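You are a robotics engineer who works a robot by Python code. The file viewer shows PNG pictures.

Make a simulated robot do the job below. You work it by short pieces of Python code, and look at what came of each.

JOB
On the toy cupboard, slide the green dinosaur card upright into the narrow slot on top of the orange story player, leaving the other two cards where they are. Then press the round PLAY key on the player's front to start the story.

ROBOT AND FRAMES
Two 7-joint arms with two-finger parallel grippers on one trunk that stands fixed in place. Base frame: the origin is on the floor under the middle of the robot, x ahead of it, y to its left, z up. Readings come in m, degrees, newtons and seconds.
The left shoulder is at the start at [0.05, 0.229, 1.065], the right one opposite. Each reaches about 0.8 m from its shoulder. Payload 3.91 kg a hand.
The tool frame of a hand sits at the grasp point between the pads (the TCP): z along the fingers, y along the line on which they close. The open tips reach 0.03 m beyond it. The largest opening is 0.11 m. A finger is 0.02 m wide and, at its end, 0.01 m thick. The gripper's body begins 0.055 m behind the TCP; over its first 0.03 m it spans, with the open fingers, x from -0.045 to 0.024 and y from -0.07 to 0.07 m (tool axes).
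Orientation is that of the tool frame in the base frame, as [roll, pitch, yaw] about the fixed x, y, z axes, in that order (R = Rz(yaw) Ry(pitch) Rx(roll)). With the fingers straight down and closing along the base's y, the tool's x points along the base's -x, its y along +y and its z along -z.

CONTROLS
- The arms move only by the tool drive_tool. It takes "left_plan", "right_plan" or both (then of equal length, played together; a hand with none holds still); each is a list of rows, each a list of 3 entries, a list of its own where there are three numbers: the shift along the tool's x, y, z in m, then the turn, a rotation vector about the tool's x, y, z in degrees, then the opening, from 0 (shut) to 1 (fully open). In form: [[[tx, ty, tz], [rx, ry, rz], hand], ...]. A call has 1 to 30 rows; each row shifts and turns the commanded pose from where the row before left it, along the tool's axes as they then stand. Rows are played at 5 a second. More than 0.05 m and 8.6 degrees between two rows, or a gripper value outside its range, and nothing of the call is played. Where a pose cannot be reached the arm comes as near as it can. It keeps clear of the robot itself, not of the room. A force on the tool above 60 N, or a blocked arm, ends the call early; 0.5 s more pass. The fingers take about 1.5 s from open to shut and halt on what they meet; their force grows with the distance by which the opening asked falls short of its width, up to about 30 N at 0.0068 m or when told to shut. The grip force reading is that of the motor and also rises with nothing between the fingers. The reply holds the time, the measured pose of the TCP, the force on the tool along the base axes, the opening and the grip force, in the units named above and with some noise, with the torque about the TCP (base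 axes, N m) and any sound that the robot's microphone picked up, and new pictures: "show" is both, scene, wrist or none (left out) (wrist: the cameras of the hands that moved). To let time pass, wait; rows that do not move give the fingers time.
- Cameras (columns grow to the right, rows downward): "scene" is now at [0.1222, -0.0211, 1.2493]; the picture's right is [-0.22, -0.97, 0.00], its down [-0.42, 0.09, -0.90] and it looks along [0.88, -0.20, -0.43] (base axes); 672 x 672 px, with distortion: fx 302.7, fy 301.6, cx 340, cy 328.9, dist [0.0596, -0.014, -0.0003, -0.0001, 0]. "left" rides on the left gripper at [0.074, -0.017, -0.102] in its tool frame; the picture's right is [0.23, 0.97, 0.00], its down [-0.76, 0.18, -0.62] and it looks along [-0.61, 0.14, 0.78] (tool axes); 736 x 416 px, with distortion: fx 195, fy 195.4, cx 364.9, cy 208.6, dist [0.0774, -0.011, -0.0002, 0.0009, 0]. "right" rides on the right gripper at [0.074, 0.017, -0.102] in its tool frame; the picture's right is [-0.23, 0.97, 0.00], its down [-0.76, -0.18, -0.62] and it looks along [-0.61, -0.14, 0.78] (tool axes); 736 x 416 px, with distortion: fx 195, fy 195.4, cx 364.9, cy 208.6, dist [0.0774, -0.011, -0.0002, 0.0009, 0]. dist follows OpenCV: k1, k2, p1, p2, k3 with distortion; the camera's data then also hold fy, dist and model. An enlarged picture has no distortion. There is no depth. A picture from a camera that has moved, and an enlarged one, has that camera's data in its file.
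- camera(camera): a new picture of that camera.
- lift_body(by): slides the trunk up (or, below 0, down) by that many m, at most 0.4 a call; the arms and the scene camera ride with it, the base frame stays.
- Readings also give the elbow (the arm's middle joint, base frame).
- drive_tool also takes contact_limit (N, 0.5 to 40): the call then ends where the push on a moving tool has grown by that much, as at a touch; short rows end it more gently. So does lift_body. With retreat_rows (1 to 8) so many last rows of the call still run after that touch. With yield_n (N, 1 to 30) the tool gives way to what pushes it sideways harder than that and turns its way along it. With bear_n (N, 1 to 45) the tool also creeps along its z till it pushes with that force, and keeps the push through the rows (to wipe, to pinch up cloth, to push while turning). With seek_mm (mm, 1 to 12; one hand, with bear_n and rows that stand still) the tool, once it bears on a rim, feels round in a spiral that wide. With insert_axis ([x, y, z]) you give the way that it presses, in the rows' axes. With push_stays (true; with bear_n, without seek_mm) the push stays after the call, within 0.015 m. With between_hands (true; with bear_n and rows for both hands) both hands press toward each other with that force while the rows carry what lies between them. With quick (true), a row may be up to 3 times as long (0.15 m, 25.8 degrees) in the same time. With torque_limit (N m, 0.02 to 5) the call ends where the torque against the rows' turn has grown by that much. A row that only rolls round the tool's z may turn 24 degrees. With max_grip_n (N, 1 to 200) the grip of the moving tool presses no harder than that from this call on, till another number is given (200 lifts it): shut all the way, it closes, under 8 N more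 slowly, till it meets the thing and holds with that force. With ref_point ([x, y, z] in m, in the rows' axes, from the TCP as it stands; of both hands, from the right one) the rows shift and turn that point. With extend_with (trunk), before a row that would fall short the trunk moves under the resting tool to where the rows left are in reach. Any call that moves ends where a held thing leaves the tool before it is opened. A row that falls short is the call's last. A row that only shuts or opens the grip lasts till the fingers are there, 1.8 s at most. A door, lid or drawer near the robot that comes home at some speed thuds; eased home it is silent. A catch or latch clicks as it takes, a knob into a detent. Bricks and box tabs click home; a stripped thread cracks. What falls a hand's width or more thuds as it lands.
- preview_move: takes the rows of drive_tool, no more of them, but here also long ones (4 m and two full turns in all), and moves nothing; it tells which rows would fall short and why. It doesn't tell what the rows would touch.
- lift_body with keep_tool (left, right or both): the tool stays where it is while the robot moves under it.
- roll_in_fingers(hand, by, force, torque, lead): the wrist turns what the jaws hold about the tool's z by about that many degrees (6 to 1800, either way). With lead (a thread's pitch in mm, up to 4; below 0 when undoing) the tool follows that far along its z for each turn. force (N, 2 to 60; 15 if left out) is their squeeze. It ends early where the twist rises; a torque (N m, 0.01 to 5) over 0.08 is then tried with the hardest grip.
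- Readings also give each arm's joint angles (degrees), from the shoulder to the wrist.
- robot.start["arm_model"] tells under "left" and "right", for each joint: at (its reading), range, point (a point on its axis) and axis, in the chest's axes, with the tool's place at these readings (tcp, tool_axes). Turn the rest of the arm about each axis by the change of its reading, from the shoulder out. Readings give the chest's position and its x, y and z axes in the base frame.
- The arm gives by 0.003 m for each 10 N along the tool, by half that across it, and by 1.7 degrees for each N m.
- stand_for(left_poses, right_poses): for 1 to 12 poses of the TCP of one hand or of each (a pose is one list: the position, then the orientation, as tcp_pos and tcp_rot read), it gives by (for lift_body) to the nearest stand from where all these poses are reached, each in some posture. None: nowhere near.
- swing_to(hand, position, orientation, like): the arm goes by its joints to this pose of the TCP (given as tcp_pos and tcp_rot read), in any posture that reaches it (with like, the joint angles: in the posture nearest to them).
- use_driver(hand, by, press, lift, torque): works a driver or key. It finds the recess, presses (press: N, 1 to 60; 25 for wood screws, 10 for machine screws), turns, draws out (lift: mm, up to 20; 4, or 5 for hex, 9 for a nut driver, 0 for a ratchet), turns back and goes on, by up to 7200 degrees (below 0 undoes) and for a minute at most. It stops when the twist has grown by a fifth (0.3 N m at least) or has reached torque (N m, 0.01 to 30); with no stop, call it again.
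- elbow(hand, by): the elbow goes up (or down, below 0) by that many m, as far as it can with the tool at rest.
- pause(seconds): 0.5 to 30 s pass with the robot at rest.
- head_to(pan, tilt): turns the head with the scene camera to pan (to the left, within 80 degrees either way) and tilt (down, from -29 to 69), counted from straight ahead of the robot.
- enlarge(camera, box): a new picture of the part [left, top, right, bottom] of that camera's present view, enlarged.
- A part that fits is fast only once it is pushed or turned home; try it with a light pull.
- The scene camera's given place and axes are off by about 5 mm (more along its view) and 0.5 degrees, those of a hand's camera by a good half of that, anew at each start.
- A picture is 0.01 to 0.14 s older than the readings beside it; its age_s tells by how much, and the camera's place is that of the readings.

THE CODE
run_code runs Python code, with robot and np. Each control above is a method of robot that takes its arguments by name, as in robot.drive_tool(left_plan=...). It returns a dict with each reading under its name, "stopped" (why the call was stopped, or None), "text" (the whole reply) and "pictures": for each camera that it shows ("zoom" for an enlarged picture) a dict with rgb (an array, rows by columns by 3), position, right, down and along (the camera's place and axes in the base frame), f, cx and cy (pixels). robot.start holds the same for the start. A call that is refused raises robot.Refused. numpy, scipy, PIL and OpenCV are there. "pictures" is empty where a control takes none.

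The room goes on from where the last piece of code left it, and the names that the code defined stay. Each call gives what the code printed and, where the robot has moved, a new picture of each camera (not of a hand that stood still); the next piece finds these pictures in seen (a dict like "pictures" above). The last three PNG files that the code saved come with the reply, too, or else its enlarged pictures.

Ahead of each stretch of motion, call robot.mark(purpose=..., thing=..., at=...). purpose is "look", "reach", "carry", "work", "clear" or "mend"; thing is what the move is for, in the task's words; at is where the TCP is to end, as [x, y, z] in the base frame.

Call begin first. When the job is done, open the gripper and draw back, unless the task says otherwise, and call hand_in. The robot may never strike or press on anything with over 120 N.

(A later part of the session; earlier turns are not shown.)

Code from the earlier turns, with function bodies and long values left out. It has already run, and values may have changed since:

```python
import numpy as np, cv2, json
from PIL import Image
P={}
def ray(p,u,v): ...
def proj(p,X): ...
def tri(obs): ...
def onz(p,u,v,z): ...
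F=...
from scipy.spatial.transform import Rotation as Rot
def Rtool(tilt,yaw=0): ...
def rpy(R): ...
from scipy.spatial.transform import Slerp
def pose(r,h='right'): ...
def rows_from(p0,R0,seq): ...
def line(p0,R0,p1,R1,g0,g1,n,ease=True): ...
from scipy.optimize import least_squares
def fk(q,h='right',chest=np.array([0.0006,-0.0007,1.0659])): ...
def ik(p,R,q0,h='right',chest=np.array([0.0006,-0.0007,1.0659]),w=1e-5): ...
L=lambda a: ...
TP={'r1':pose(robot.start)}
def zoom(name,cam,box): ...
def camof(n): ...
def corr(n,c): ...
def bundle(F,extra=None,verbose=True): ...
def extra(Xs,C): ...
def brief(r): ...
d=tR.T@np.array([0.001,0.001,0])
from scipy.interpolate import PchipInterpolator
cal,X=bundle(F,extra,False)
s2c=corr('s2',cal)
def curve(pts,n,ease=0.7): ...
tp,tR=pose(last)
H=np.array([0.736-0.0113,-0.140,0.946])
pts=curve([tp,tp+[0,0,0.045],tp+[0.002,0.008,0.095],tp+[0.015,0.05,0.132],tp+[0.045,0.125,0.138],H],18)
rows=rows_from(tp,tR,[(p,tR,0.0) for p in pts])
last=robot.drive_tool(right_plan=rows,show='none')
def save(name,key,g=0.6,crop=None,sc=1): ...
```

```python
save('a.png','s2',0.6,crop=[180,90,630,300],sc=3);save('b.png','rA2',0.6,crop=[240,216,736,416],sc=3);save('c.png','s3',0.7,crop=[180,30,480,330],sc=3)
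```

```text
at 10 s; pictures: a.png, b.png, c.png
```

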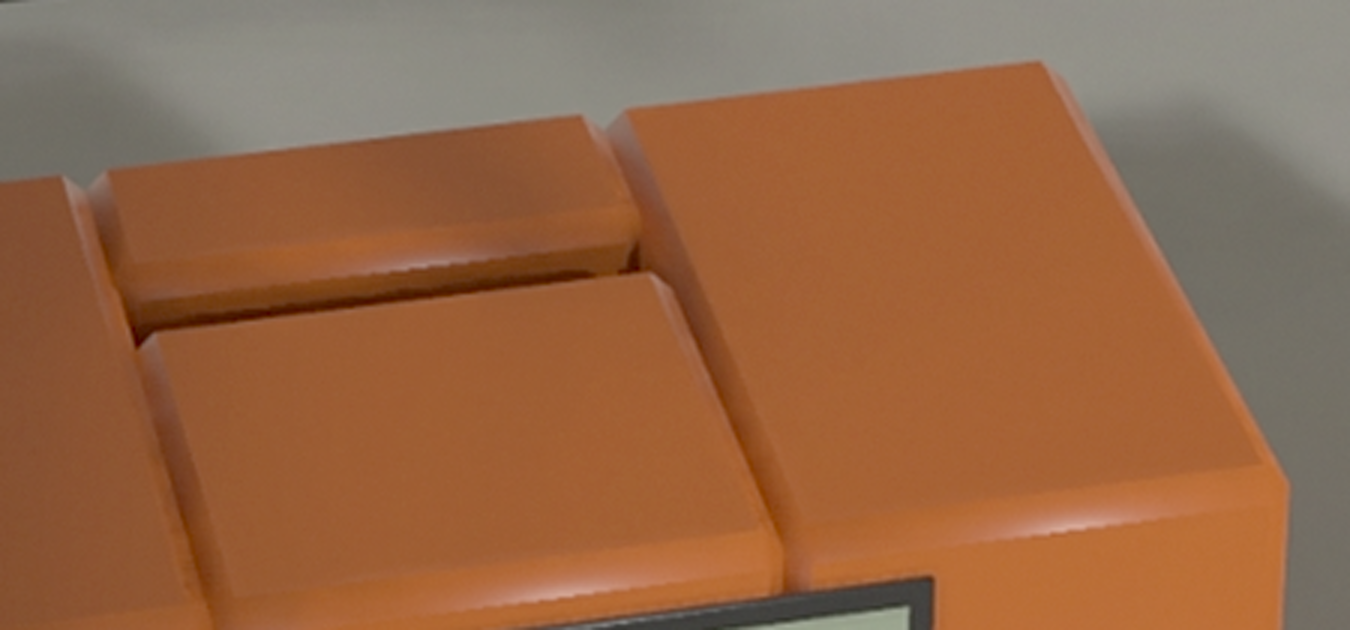

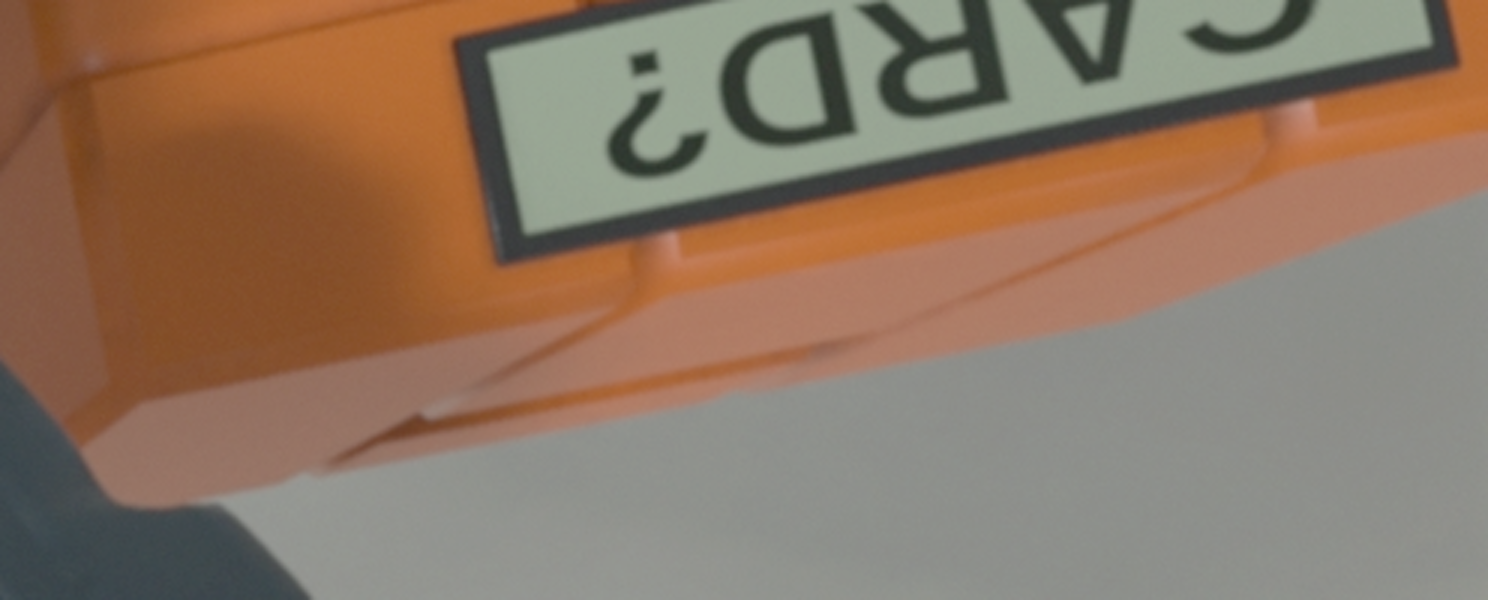

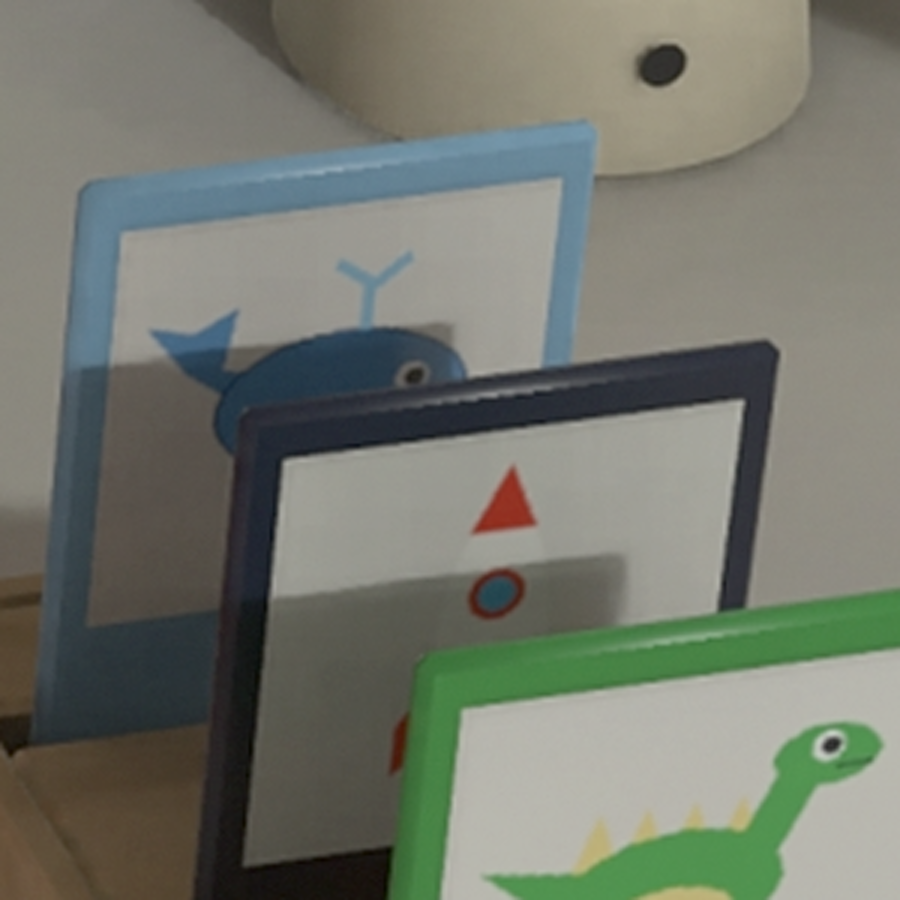

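```python
def c_(n,u,v,sc,x0=0,y0=0):return (n,x0+(u+.5)/sc-.5,y0+(v+.5)/sc-.5)
s2=lambda u,v:c_('s2',u,v,3,180,90);a2=lambda u,v:c_('rA2',u,v,3,240,216);s3=lambda u,v:c_('s3',u,v,3,180,30)
h3=lambda u,v:c_('rH3',u,v,2);h4=lambda u,v:c_('rH4',u,v,2);h5=lambda u,v:c_('rH5',u,v,2)
F['t_fR']=[s2(651,272),h3(220,382),a2(430,419)]
F['t_fL']=[s2(157,332),h3(1149,107)]
F['t_bbR']=[s2(583,114),h3(434,697),a2(322,477)]
F['t_bbL']=[s2(107,171),h3(1189,490)]
F['t_RbL']=[s2(626,109),h3(367,714)]
F['t_LbR']=[s2(63,176),h3(1262,470)]
F['t_RbR']=[s2(1041,61),h5(527,455)]
F['t_LbL']=[h5(1297,244),a2(1130,317)]
F['t_RfR']=[s2(1261,461),h5(95,136),a2(140,401)]
F['dTL']=[s3(282,459),h4(473,365)];F['dTR']=[s3(745,399),h4(186,467)];F['dwin']=[s3(497,593),h4(307,270),('l1',340,237)]
F['bTL']=[s3(121,233),h4(868,539)];F['bTR']=[s3(562,178),h4(629,613)];F['beye']=[s3(414,376),h4(678,461)];F['bBL']=[s3(87,627),h4(825,251)]
F['mushdot'].append(h4(991,637))
# held card at the hover pose
F['hBL']=[h5(1043,547),('sH',227,301),('rH2',427,169)]
F['hBR']=[h5(772,609),('rH2',260,208)];F['hTL']=[('rH2',458,342)];F['hTR']=[('rH2',289,372)]
def view(n):
    return n[:2] if n[:2] in('rA','rG','rH','sH') else n[0]
views=['r','rA','rG','rH','sH']
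def corr2(n,c,dv):
    p=corr(n,c);v=view(n)
    if v in views:
        e=dv[views.index(v)];R=Rot.from_rotvec(e[3:]).as_matrix()
        o=TP[n][0] if n in TP else p['position']
        p['position']=o+R@(p['position']-o)+e[:3]
        for k in('right','down','along'):p[k]=R@p[k]
    return p
def bundle2(F):
    keys=list(F)
    init=lambda k:(X[k[1:]]+np.array([0.07,0.19,0.122])) if k[0]=='h' else tri(F[k])[0]
    nv=6*len(views);x0=np.r_[np.zeros(18+nv),np.concatenate([init(k) for k in keys])]
    sig=np.array([[.004,.004,.007]+[np.radians(.5)]*3,[.003,.003,.004]+[np.radians(.3)]*3,[.003,.003,.004]+[np.radians(.3)]*3])
    sv=np.array([[.0006]*3+[np.radians(.15)]*3]*4+[[.0003]*3+[np.radians(.03)]*3])
    used={n for k in F for n,_,_ in F[k]}
    def f(x):
        c=x[:18].reshape(3,6);dv=x[18:18+nv].reshape(-1,6);Xs=dict(zip(keys,x[18+nv:].reshape(-1,3)));r=[(c/sig).ravel(),(dv/sv).ravel()]
        C={n:corr2(n,c,dv) for n in used}
        for k in keys:
            for n,u,v in F[k]:
                s=3.0 if k.startswith(('rack','card','dark','blue')) else 0.8
                r.append((proj(C[n],Xs[k])-[u,v])/s)
        r.append(extra(Xs,{n:corr(n,c) for n in('rAf1','rAf2')}))
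        cs=['TL','TR','BR','BL']
        r.append([(np.linalg.norm(Xs[a]-Xs[b])-np.linalg.norm(Xs['h'+a]-Xs['h'+b]))/0.0001 for i,a in enumerate(cs) for b in cs[i+1:]])
        for h in('','h'):r.append((Xs[h+'TL']+Xs[h+'BR']-Xs[h+'TR']-Xs[h+'BL'])/0.00005)
        zs=np.array([Xs[k][2] for k in keys if k.startswith('t_')]);r.append((zs-zs.mean())/0.0001)
        return np.concatenate(r)
    s=least_squares(f,x0,x_scale=0.005,loss='soft_l1',f_scale=2)
    c=s.x[:18].reshape(3,6);dv=s.x[18:18+nv].reshape(-1,6);Xs=dict(zip(keys,s.x[18+nv:].reshape(-1,3)))
    print('rms',np.sqrt(np.mean(s.fun**2)));print(np.c_[c[:,:3]*1000,np.degrees(c[:,3:])].round(2));print(np.c_[dv[:,:3]*1000,np.degrees(dv[:,3:])].round(2))
    for k in keys:print(k,Xs[k],[float(np.linalg.norm(proj(corr2(n,c,dv),Xs[k])-[u,v]).round(1)) for n,u,v in F[k]])
    return c,dv,Xs
cal2,dv,X2=bundle2(F)
ztop=X2['t_fR'][2];C3=corr2('rH3',cal2,dv)
print('slot rear top edge',onz(C3,*h3(322,530)[1:],ztop),onz(C3,*h3(1170,288)[1:],ztop))
n_=np.cross(X2['hTL']-X2['hBR'],X2['hTR']-X2['hBL']);n_/=np.linalg.norm(n_);print('card normal',n_)
for u,v in ((316,778),(1222,537)):
    o,d=ray(C3,*h3(u,v)[1:]);print('card bottom',o+d*((X2['hBL']+[0.001,0,0]-o)@n_)/(d@n_))
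```

```text
rms 0.4984747622751434
[[-0.82 -0.66 -3.41  0.06 -0.13 -0.21]
 [-0.23  3.91 -1.09 -0.38 -0.28 -0.17]
 [ 2.35 -2.97 -1.51 -0.07 -0.18 -0.16]]
[[ 0.38 -0.17  0.48 -0.05 -0.2  -0.07]
 [ 0.81  0.43 -0.59 -0.04  0.06 -0.09]
 [-0.81  0.02 -0.39  0.01  0.05  0.05]
 [-0.48 -0.3   0.34 -0.03  0.06  0.04]
 [ 0.01  0.04  0.01  0.   -0.    0.  ]]
TL [ 0.6661 -0.3061  0.8244] [1.1, 2.0, 0.9, 0.5, 0.4]
TR [ 0.666  -0.3525  0.8244] [1.3, 1.4, 0.7, 0.4, 0.4]
BR [ 0.6661 -0.3526  0.7781] [0.6, 0.6, 0.1, 0.4, 0.3]
BL [ 0.6662 -0.3063  0.7781] [0.5, 1.4, 0.3, 0.6, 0.5]
eye [ 0.6659 -0.3427  0.8148] [0.5, 0.1, 0.8, 0.6, 0.3]
cardTL [ 0.6681 -0.3028  0.8283] [1.1, 1.2, 0.6, 0.8]
cardTR [ 0.6683 -0.3566  0.828 ] [0.9, 1.4, 0.9, 0.3]
darkTL [ 0.7078 -0.3024  0.8285] [0.9, 1.4, 0.5]
darkTR [ 0.7086 -0.3565  0.8278] [0.9, 0.8, 0.6]
blueTR [ 0.7494 -0.3569  0.8276] [0.5, 0.8, 1.3]
rackFLb [ 0.6417 -0.2945  0.7406] [2.6, 1.4, 3.1]
rackFRb [ 0.6433 -0.3645  0.7383] [2.8, 2.0, 2.3]
rackFLt [ 0.6431 -0.2946  0.7669] [1.1, 2.5, 0.5]
rackFRt [ 0.6442 -0.3648  0.7654] [0.6, 1.0, 0.5]
dispTL [ 0.6821 -0.0937  0.8368] [0.6, 0.3, 0.4]
dispBL [ 0.6818 -0.094   0.8114] [0.3, 0.6, 0.6]
red [ 0.6601 -0.0865  0.7769] [0.3, 0.3, 0.4]
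soft [ 0.6821 -0.0942  0.7977] [0.5, 0.4, 0.2]
mute [ 0.6819 -0.0721  0.7825] [0.4, 0.5]
loud [ 0.682  -0.1155  0.7823] [0.6, 0.5, 0.3, 0.1]
mushdot [ 0.8717 -0.43    0.7527] [0.3, 0.5, 0.3, 0.6, 0.1]
dispTR [ 0.6821 -0.1846  0.8371] [0.9, 0.8, 1.2, 0.9]
dispBR [ 0.682  -0.1844  0.8115] [0.8, 0.6, 0.4, 0.3]
led [ 0.682  -0.1443  0.7742] [0.2, 0.4, 0.6, 0.2]
play [ 0.6759 -0.1837  0.7745] [0.2, 0.6, 0.5, 0.7]
t_fR [ 0.7358 -0.1667  0.8431] [0.3, 0.1, 0.1]
t_fL [ 0.7357 -0.1117  0.8431] [0.2, 0.1]
t_bbR [ 0.7694 -0.1664  0.8431] [0.8, 0.3, 1.4]
t_bbL [ 0.7693 -0.1117  0.8431] [0.3, 0.1]
t_RbL [ 0.7694 -0.1716  0.8431] [0.6, 0.3]
t_LbR [ 0.7692 -0.1067  0.8431] [0.3, 0.1]
t_RbR [ 0.7695 -0.221   0.8431] [0.4, 0.7]
t_LbL [ 0.7683 -0.0574  0.8431] [0.5, 0.7]
t_RfR [ 0.6863 -0.2211  0.8431] [0.6, 0.3, 0.8]
dTL [ 0.706  -0.3059  0.8245] [0.2, 0.2]
dTR [ 0.7064 -0.3525  0.8242] [0.2, 0.1]
dwin [ 0.7063 -0.3294  0.8057] [0.2, 0.3, 0.4]
bTL [ 0.7462 -0.3062  0.8242] [0.0, 0.0]
bTR [ 0.7464 -0.3523  0.8241] [0.2, 0.2]
beye [ 0.7462 -0.3388  0.803 ] [0.1, 0.1]
bBL [ 0.7464 -0.3065  0.778 ] [0.4, 0.4]
hBL [ 0.7366 -0.1156  0.9009] [0.3, 0.1, 0.5]
hBR [ 0.737  -0.162   0.9008] [0.6, 0.9]
hTL [ 0.7371 -0.1157  0.9472] [0.1]
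hTR [ 0.7376 -0.1621  0.947 ] [0.2]
slot rear top edge [ 0.75   -0.1665  0.8431] [ 0.7498 -0.1116  0.8431]
card normal [ 0.9999  0.0091 -0.0124]
card bottom [ 0.7376 -0.1656  0.8662]
card bottom [ 0.7371 -0.1119  0.8666]
at 10 s; pictures: none, as the robot has not moved
```

```python
tp,tR=pose(last)
cb=np.array([0.7386,-0.1388,0.8664]);cb_t=tR.T@(cb-tp)
hold_t={k:tR.T@(X2[k]-tp) for k in('hTL','hTR','hBR','hBL')}
R1=Rot.from_rotvec([0,-0.5,-0.3],degrees=True).as_matrix()@tR
slot=np.array([0.7428,-0.1391,0.8431])
p1=slot+[0,0,0.003]-R1@cb_t
robot.mark(purpose='carry',thing='green dinosaur card',at=L(p1-[0,0,0.035]))
last=robot.drive_tool(right_plan=rows_from(tp,tR,line(tp,tR,p1,R1,0,0,4)),show='none')
brief(last);print(p1,rpy(R1))
zoom('rI1','right',[290,50,410,130])
zoom('rI2','right',[130,0,510,220])
save('a.png','rI1',0.55,sc=2);save('b.png','rI2',0.7,sc=2)
```

```text
t 11.0 stopped None
   right_tcp_pos: [0.7292, -0.14, 0.9251]
   right_tcp_rot: [179.8, 50.9, 180.0]
   right_contact_force: [-0.6, -0.3, 0.3]
   right_ft_torque: [0.0, 0.0, 0.0]
   right_width: 0.0531
   right_grasp_force: 19.0
   right_joint angles: [71.8, 17.5, -58.5, 63.7, 30.3, -63.8, 41.6]
   right_elbow: [0.3386, -0.303, 0.9841]
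   right joints allow a turn about the tool's z of: [170.0, -240.0]
   chest position: [0.0006, -0.0007, 1.0663]
[ 0.7291 -0.1398  0.9237] [179.5938  50.7    179.3952]
rI1 {'position': array([ 0.6036, -0.1218,  0.9347]), 'right': array([0.1423, 0.9735, 0.1791]), 'down': array([-0.0023, -0.1806,  0.9836]), 'along': array([ 0.9898, -0.1404, -0.0235]), 'f': 1082.6, 'cx': 448.3, 'cy': 842.0, 'age_s': 0.054}
rI2 {'position': array([ 0.6036, -0.1218,  0.9347]), 'right': array([0.1423, 0.9735, 0.1791]), 'down': array([-0.0023, -0.1806,  0.9836]), 'along': array([ 0.9898, -0.1404, -0.0235]), 'f': 393.8, 'cx': 447.1, 'cy': 393.0, 'age_s': 0.054}
at 11 s; pictures: scene, right, a.png, b.png
```

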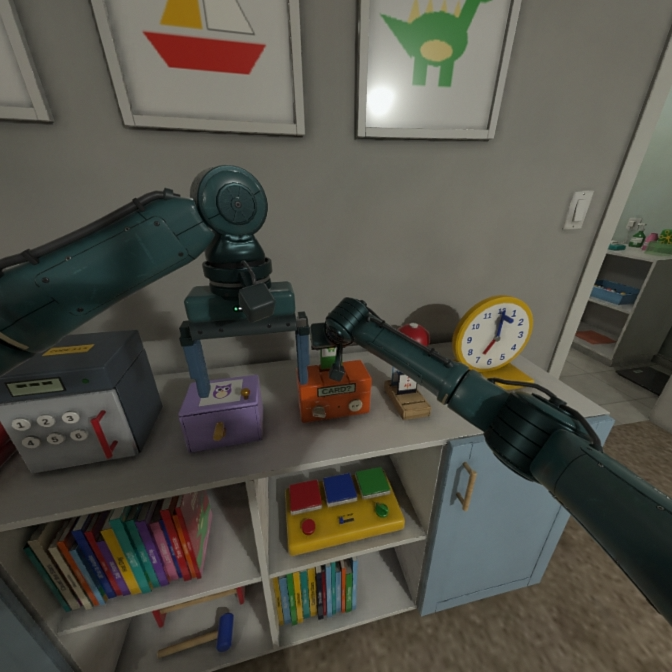

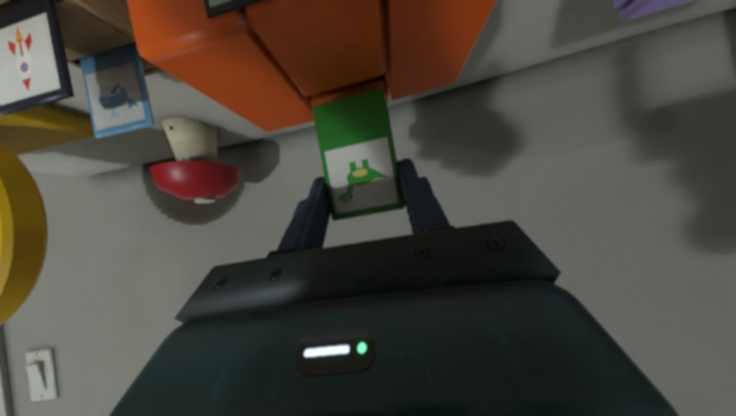

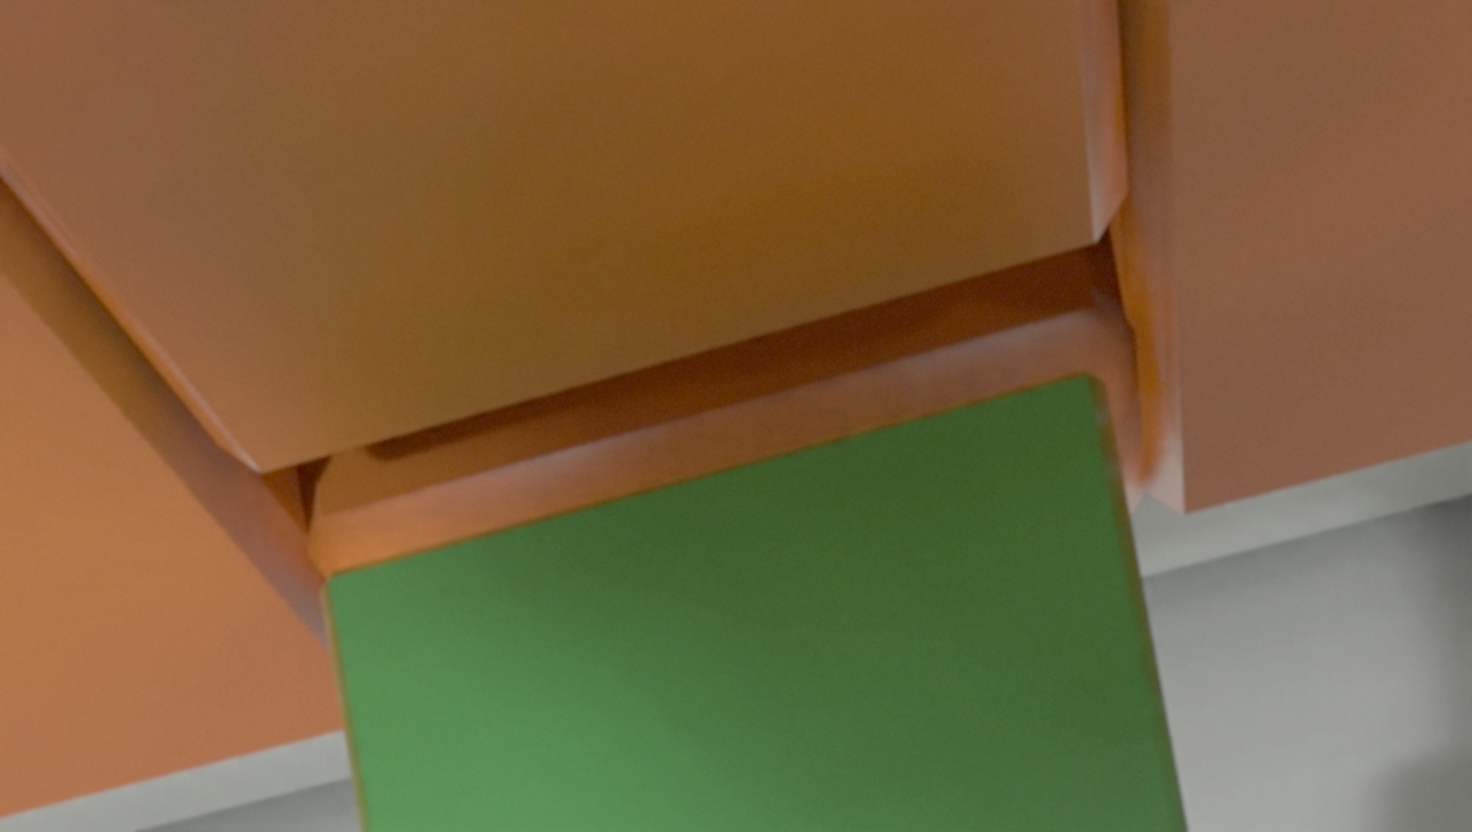

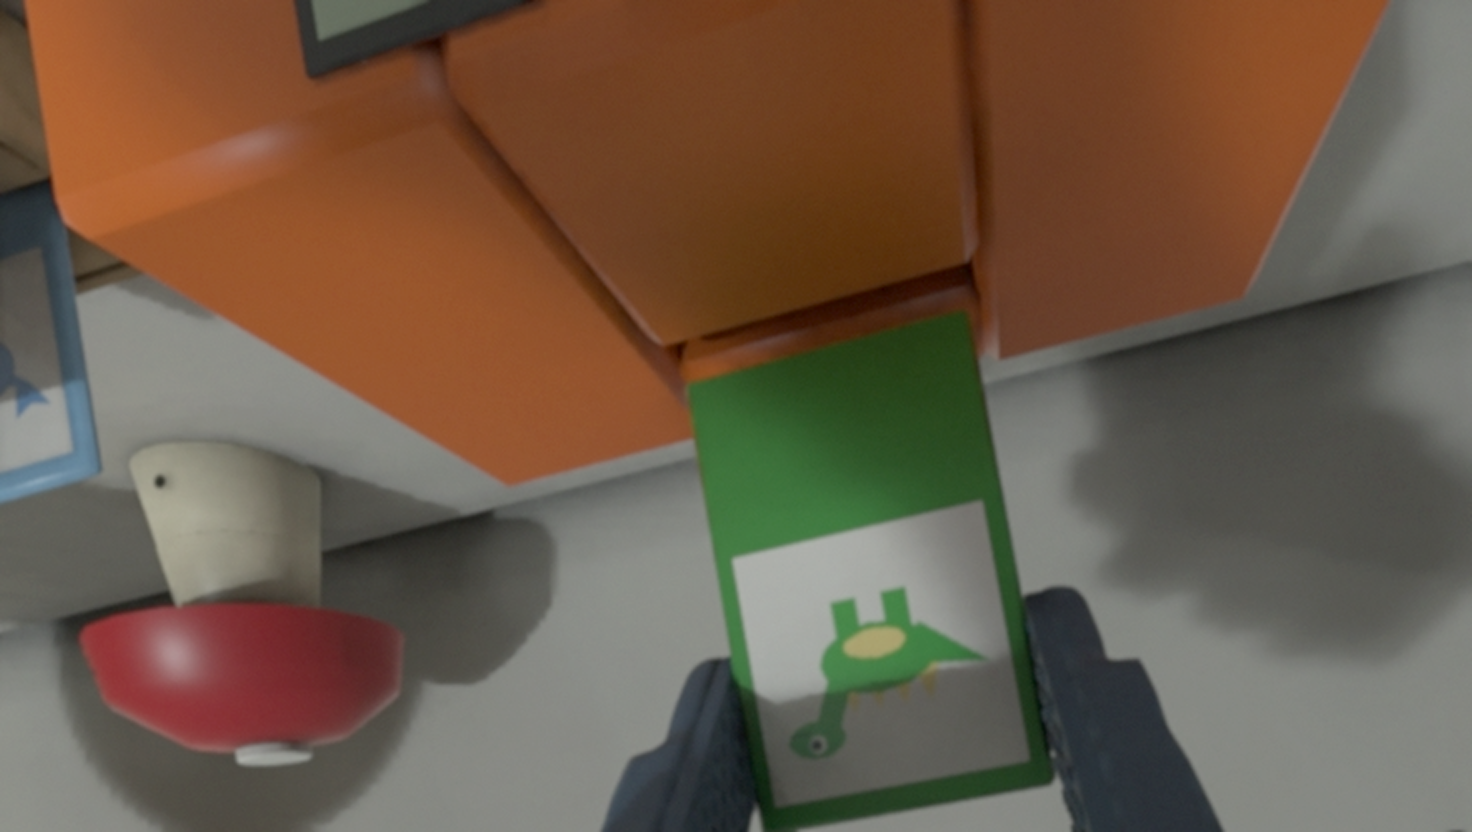

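```python
i1=lambda u,v:c_('rI1',u,v,2);i2=lambda u,v:c_('rI2',u,v,2)
obs={'t_fR':i1(260,473),'t_fL':i1(1096,242),'t_LbR':i1(1185,513),'t_RbR':i2(511,485),'t_LbL':i2(1243,296),'dispTR':i2(309,80),'mushdot':i2(160,481),'bTL':i2(73,454),'bBL':i2(41,246)}
def moved(n,e):
    p=corr(n,cal2);R=Rot.from_rotvec(e[3:]).as_matrix();o=TP[n][0]
    p['position']=o+R@(p['position']-o)+e[:3]
    for k in('right','down','along'):p[k]=R@p[k]
    return p
def locate(obs):
    s=least_squares(lambda e:np.concatenate([proj(moved(n,e),X2[k])-[u,v] for k,(n,u,v) in obs.items()]+[e[:3]/0.002,e[3:]/0.008]),np.zeros(6),x_scale=0.005)
    print('res',s.fun.round(1),s.x[:3],np.degrees(s.x[3:]));return s.x
e=locate(obs)
B=lambda p:np.c_[p['right'],p['down'],p['along']]
Cn=moved('rI1',e)
T=lambda x,Cn:Cn['position']+B(Cn)@B(C3).T@(np.array(x)-C3['position'])
print('bottom',T(cb,Cn),'slot',slot)
for k in('hTL','hTR','hBR','hBL'):print(k,T(X2[k],Cn))
```

```text
res [ 1.5  0.2 -0.3  0.5 -0.6 -0.5 -1.2  0.5  0.3 -0.5 -1.1 -0.4 -0.1  0.1  0.4 -1.3  0.1  0.7 -0.3 -0.7 -0.5 -0.2 -0.2  0.1] [-0.0006 -0.0013 -0.001 ] [-0.0901 -0.0985  0.0379]
bottom [ 0.7425 -0.1392  0.8472] slot [ 0.7428 -0.1391  0.8431]
hTL [ 0.7401 -0.116   0.928 ]
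hTR [ 0.7406 -0.1624  0.9279]
hBR [ 0.7405 -0.1624  0.8816]
hBL [ 0.7401 -0.116   0.8817]
at 11 s; pictures: none, as the robot has not moved
```

```python
tp,tR=pose(last)
p1=tp+[0.0003,0.0001,-0.047]
robot.mark(purpose='carry',thing='green dinosaur card into the slot',at=L(tp+[0,0,-0.04]))
last=robot.drive_tool(right_plan=rows_from(tp,tR,line(tp,tR,p1,tR,0,0,14,ease=False)),contact_limit=5,show='none')
brief(last);print('went',pose(last)[0]-tp)
zoom('rJ','right',[130,0,510,220])
zoom('sJ','scene',[290,335,380,425])
```

```text
t 14.3 stopped stopped in row 14 (right hand): the force on the tool changed by as much as was asked; the commanded pose now lies on the row's line, as far along as the tool got
   right_tcp_pos: [0.7295, -0.1389, 0.8866]
   right_tcp_rot: [179.8, 50.9, 179.8]
   right_contact_force: [0.1, 0.1, 1.7]
   right_ft_torque: [0.04, 0.0, 0.0]
   right_width: 0.0531
   right_grasp_force: 20.0
   right_joint angles: [68.1, 17.1, -58.9, 62.7, 27.5, -60.1, 43.0]
   right_elbow: [0.3328, -0.3023, 0.9649]
   right joints allow a turn about the tool's z of: [170.0, -250.0]
   chest position: [0.0005, -0.0007, 1.0662]
   stopped in row 14 (right hand): the force on the tool changed by as much as was asked; the commanded pose now lies on the row's line, as far along as the tool got
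went [ 0.0003  0.0011 -0.0385]
rJ {'position': array([ 0.6023, -0.1225,  0.8955]), 'right': array([0.1427, 0.9735, 0.1788]), 'down': array([-0.0008, -0.1805,  0.9836]), 'along': array([ 0.9897, -0.1405, -0.0249]), 'f': 393.8, 'cx': 447.1, 'cy': 393.0, 'age_s': 0.035}
sJ {'position': array([ 0.122 , -0.0212,  1.2497]), 'right': array([-0.2225, -0.9749,  0.    ]), 'down': array([-0.4165,  0.0951, -0.9041]), 'along': array([ 0.8815, -0.2012, -0.4273]), 'f': 2261.8, 'cx': 373.2, 'cy': -45.3, 'age_s': 0.036}
at 14 s; pictures: scene, right, 048_zoom.png, 049_zoom.png
```

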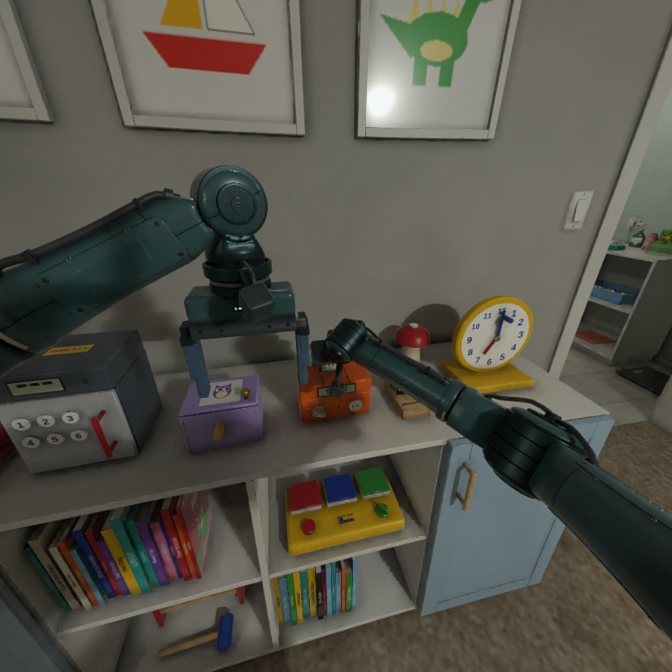

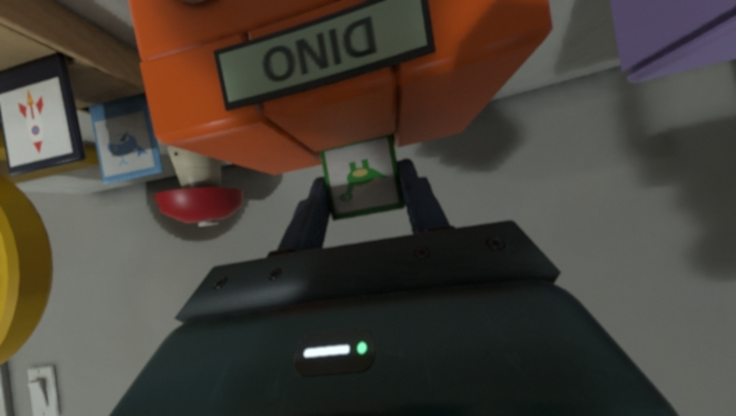

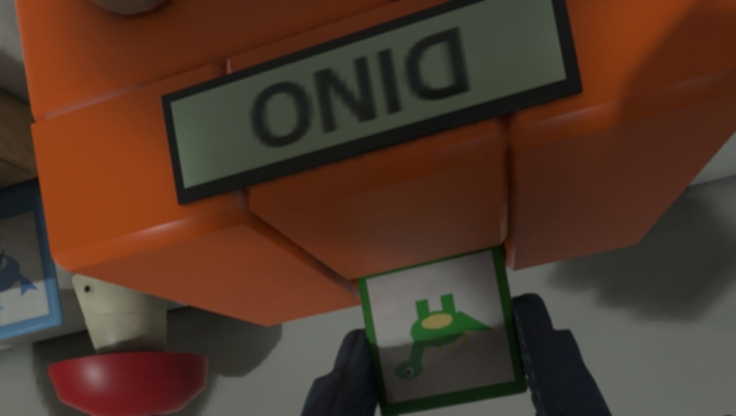

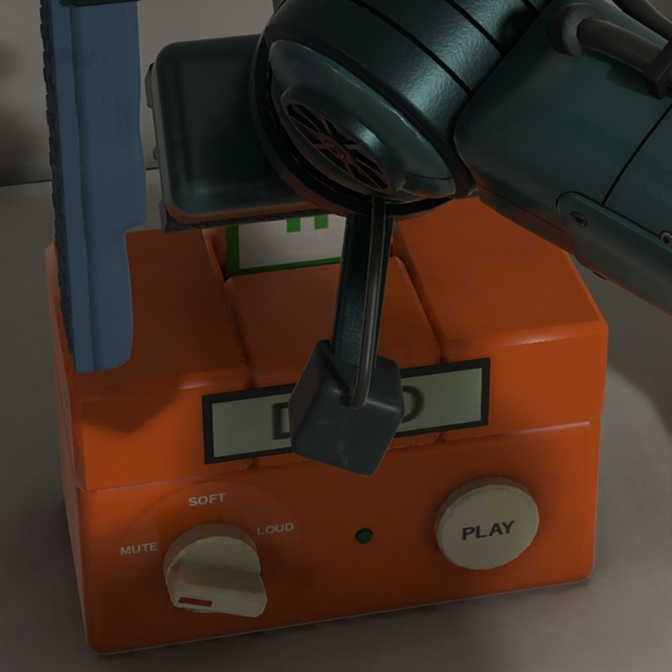

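```python
tp,tR=pose(last)
pc=tp+[-0.04,0,0.011]
seq1=[(tp,tR,0.70)]+line(tp,tR,pc,tR,0.70,0.70,3)
key=X2['play'].copy()
RK=Rtool(51);tip=RK@np.array([-0.01,0,0.03])
K0=key-tip-[0.014,0,0]
def to_key(p,R):
    pts=curve([p,[0.655,-0.148,0.893],[0.624,-0.168,0.85],[0.620,-0.182,0.802],K0],12)
    sl=Slerp([0,1],Rot.from_matrix([R,RK]))
    return [(q,sl((i+1)/12).as_matrix(),max(0,0.7-0.1*(i+1))) for i,q in enumerate(pts)]
pv=robot.preview_move(right_plan=rows_from(tp,tR,seq1+to_key(pc,tR)+[(K0+[0.025,0,0],RK,0)]))['text'];print(pv)
assert 'every row' in pv
robot.mark(purpose='clear',thing='green dinosaur card',at=L(pc))
last=robot.drive_tool(right_plan=rows_from(tp,tR,seq1),show='none');brief(last)
assert last['stopped'] is None and last['right_width']>0.07
tp,tR=pose(last)
robot.mark(purpose='reach',thing='round PLAY key',at=L(K0))
last=robot.drive_tool(right_plan=rows_from(tp,tR,to_key(tp,tR)),show='none');brief(last);print(K0)
zoom('rK','right',[280,90,560,260])
zoom('sK','scene',[290,340,390,440])
```

```text
every row is in reach
t 16.0 stopped None
   right_tcp_pos: [0.6873, -0.1409, 0.8979]
   right_tcp_rot: [179.7, 50.9, 179.8]
   right_contact_force: [0.2, 0.0, 0.3]
   right_ft_torque: [0.02, -0.01, 0.04]
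   right_width: 0.0773
   right_grasp_force: 0.1
   right_joint angles: [65.0, 22.9, -58.0, 77.7, 26.1, -67.8, 47.4]
   right_elbow: [0.3206, -0.3341, 0.9541]
   right joints allow a turn about the tool's z of: [170.0, -270.0]
   chest position: [0.0005, -0.0007, 1.0663]
t 18.7 stopped None
   right_tcp_pos: [0.6331, -0.1818, 0.7848]
   right_tcp_rot: [-179.9, 50.7, 180.0]
   right_contact_force: [-0.8, -1.1, 0.7]
   right_ft_torque: [0.0, 0.02, -0.01]
   right_width: 0.0001
   right_grasp_force: 2.1
   right_joint angles: [49.7, 32.8, -60.0, 88.0, 17.1, -59.7, 55.4]
   right_elbow: [0.2607, -0.3841, 0.8995]
   right joints allow a turn about the tool's z of: [180.0, -290.0]
   chest position: [-0.0002, -0.0008, 1.0665]
[ 0.6323 -0.1837  0.7856]
rK {'position': array([ 0.5072, -0.1636,  0.7942]), 'right': array([0.1476, 0.9734, 0.175 ]), 'down': array([-0.0006, -0.1768,  0.9842]), 'along': array([ 0.989 , -0.1453, -0.0255]), 'f': 490.4, 'cx': 242.5, 'cy': 288.4, 'age_s': 0.024}
sK {'position': array([ 0.1222, -0.0212,  1.25  ]), 'right': array([-0.2225, -0.9749,  0.    ]), 'down': array([-0.4167,  0.0951, -0.904 ]), 'along': array([ 0.8814, -0.2012, -0.4275]), 'f': 2035.9, 'cx': 335.9, 'cy': -73.8, 'age_s': 0.024}
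at 19 s; pictures: scene, right, 054_zoom.png, 055_zoom.png
```

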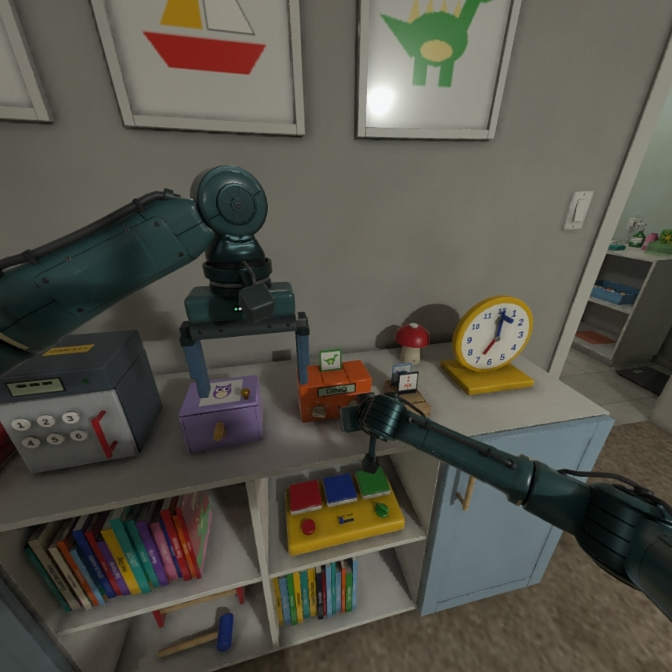

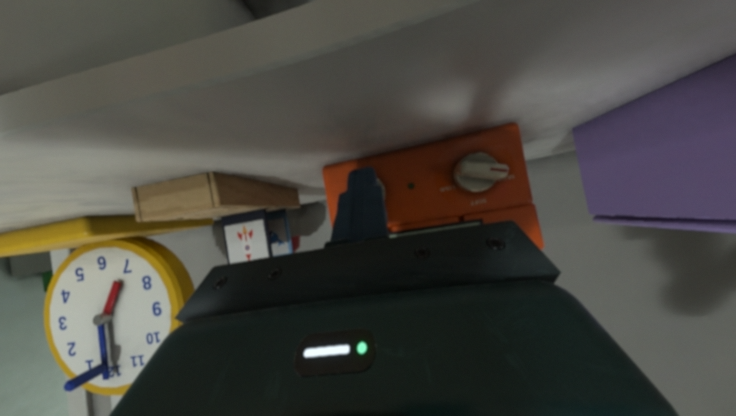

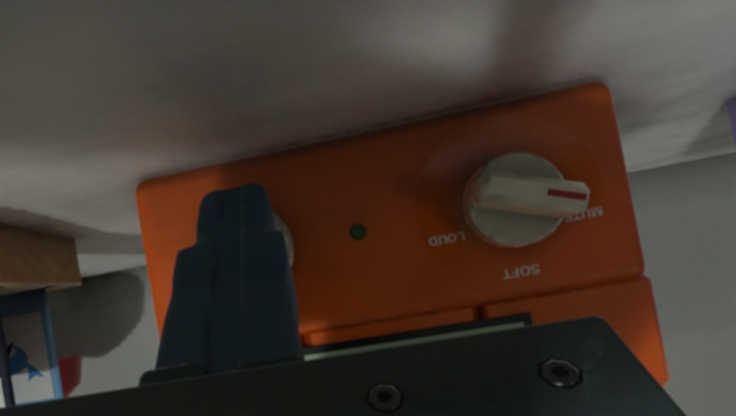

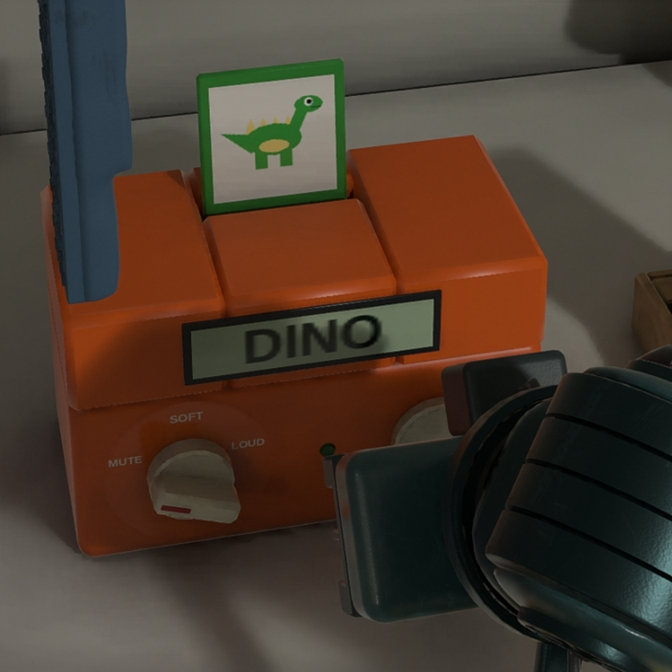

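```python
tp,tR=pose(last)
print('led predicted',proj(corr('rK',cal2),X2['led']))
K1=key-tR@np.array([-0.01,0,0.03])
pts=[K1+[d,0,0] for d in(-0.008,-0.004,-0.001,0.001,0.003,0.0045,0.006)]
pts+=[pts[-1]+[-0.010,0,0],pts[-1]+[-0.026,0,0.003]]
robot.mark(purpose='work',thing='round PLAY key',at=L(K1+[0.004,0,0]))
last=robot.drive_tool(right_plan=rows_from(tp,tR,[(p,tR,0) for p in pts]),contact_limit=6,retreat_rows=2,show='none');brief(last)
zoom('rK2','right',[280,90,560,260])
zoom('sK2','scene',[290,340,390,440])
```

```text
led predicted [354.7035 230.3567]
t 21.5 stopped None
   right_tcp_pos: [0.6266, -0.1844, 0.7867]
   right_tcp_rot: [-179.9, 50.7, 179.9]
   right_contact_force: [0.2, -0.4, -0.5]
   right_ft_torque: [0.01, -0.02, -0.01]
   right_width: 0.0001
   right_grasp_force: 2.2
   right_joint angles: [49.5, 34.1, -60.4, 90.2, 17.2, -60.5, 56.4]
   right_elbow: [0.2592, -0.3886, 0.9005]
   right joints allow a turn about the tool's z of: [170.0, -290.0]
   chest position: [-0.0003, -0.0008, 1.0666]
   heard: click, click
rK2 {'position': array([ 0.5001, -0.1664,  0.7969]), 'right': array([0.1483, 0.9735, 0.1741]), 'down': array([-0.0017, -0.1758,  0.9844]), 'along': array([ 0.989 , -0.1463, -0.0243]), 'f': 490.4, 'cx': 242.5, 'cy': 288.4, 'age_s': 0.028}
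sK2 {'position': array([ 0.1221, -0.0212,  1.2501]), 'right': array([-0.2225, -0.9749, -0.0001]), 'down': array([-0.4166,  0.0952, -0.9041]), 'along': array([ 0.8814, -0.2011, -0.4273]), 'f': 2035.9, 'cx': 335.9, 'cy': -73.8, 'age_s': 0.028}
at 22 s; pictures: scene, right, 058_zoom.png, 059_zoom.png
```

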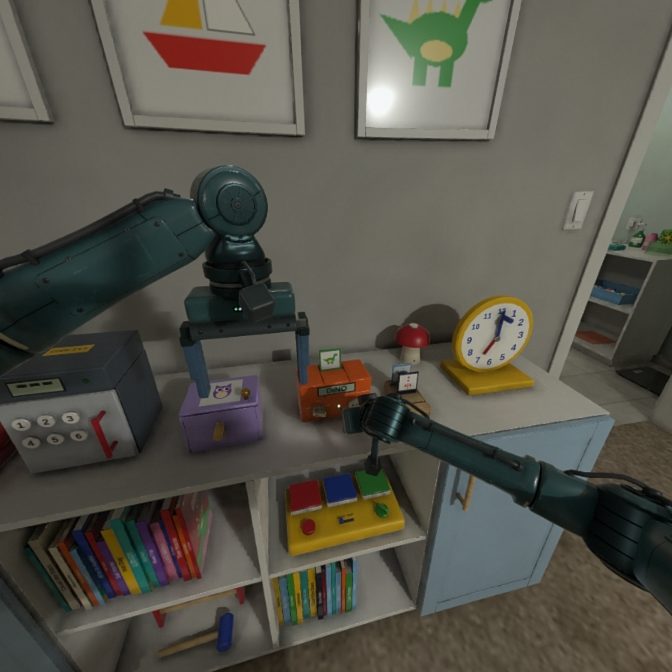

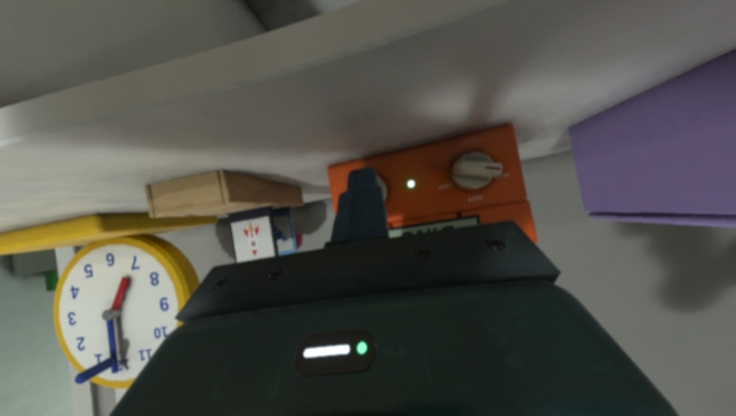

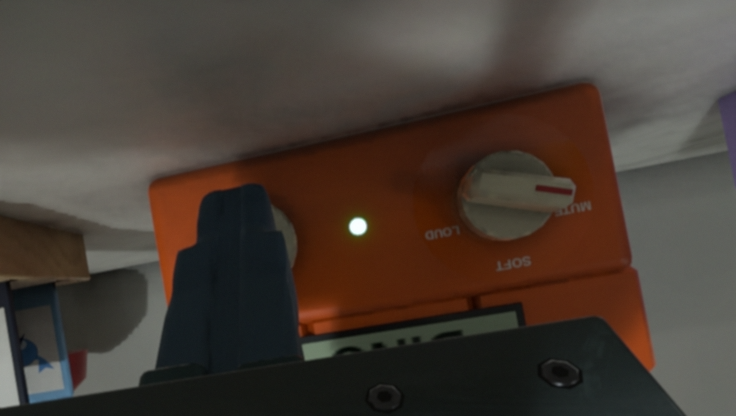

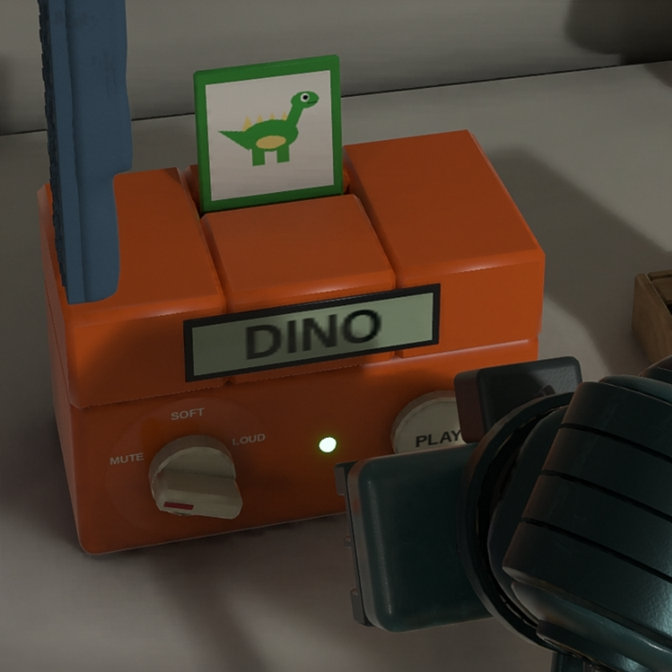

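```python
tp,tR=pose(last)
E=np.array([0.54,-0.25,0.865])
seq=line(tp,tR,E,tR,0,1,8)
rows=rows_from(tp,tR,seq)
pv=robot.preview_move(right_plan=rows)['text'];print(pv);assert 'every row' in pv
robot.mark(purpose='clear',thing='orange story player',at=L(E))
last=robot.drive_tool(right_plan=rows,show='none');brief(last)
zoom('sE','scene',[280,320,450,450])
zoom('rE','right',[250,40,570,240])
```

```text
every row is in reach
t 23.6 stopped None
   right_tcp_pos: [0.5389, -0.249, 0.8666]
   right_tcp_rot: [-180.0, 51.0, 179.8]
   right_contact_force: [0.8, -0.1, -0.5]
   right_ft_torque: [0.0, 0.01, -0.02]
   right_width: 0.11
   right_grasp_force: 0.0
   right_joint angles: [47.4, 55.4, -54.5, 117.4, 27.1, -68.7, 58.1]
   right_elbow: [0.197, -0.4748, 0.95]
   right joints allow a turn about the tool's z of: [180.0, -280.0]
   chest position: [-0.0003, -0.0008, 1.0668]
sE {'position': array([ 0.1222, -0.0211,  1.2503]), 'right': array([-0.2226, -0.9749,  0.0001]), 'down': array([-0.4167,  0.0951, -0.904 ]), 'along': array([ 0.8814, -0.2012, -0.4274]), 'f': 1203.4, 'cx': 237.8, 'cy': 114.2, 'age_s': 0.026}
rE {'position': array([ 0.414 , -0.2319,  0.8743]), 'right': array([0.147 , 0.9733, 0.1763]), 'down': array([-0.0078, -0.177 ,  0.9842]), 'along': array([ 0.9891, -0.146 , -0.0185]), 'f': 424.2, 'cx': 281.1, 'cy': 348.1, 'age_s': 0.026}
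at 24 s; pictures: scene, right, 063_zoom.png, 064_zoom.png
```

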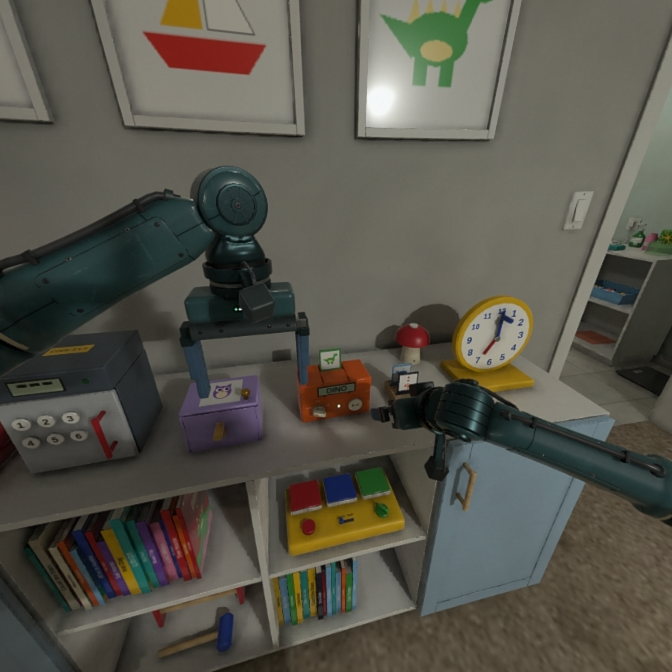

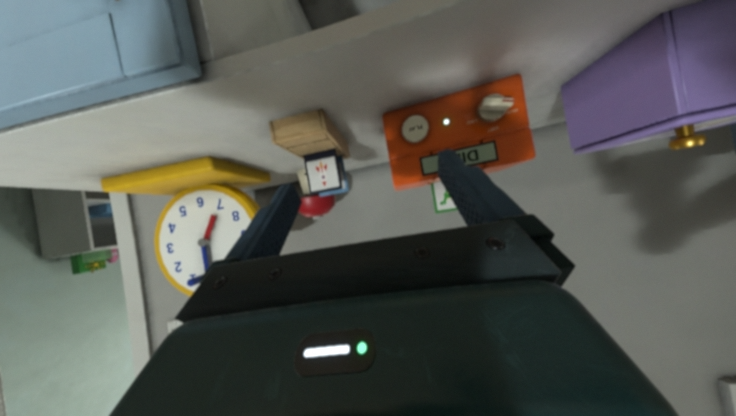

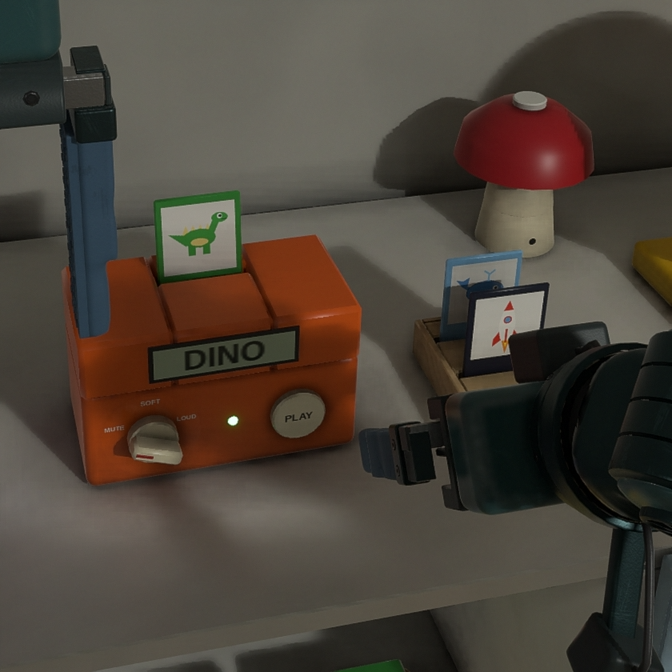

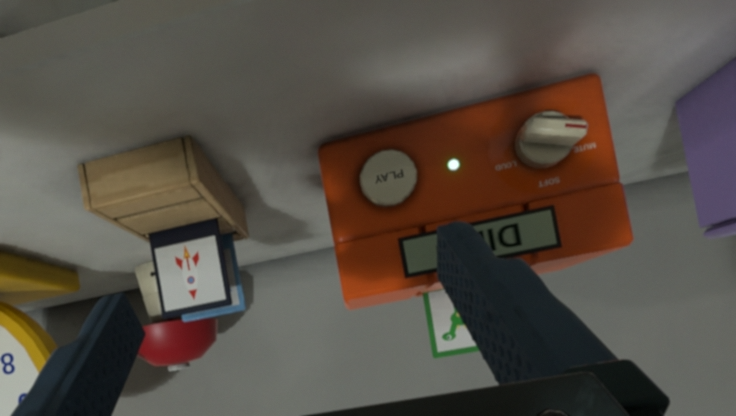

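Request:
hand_in()

```text
Handed in.
```

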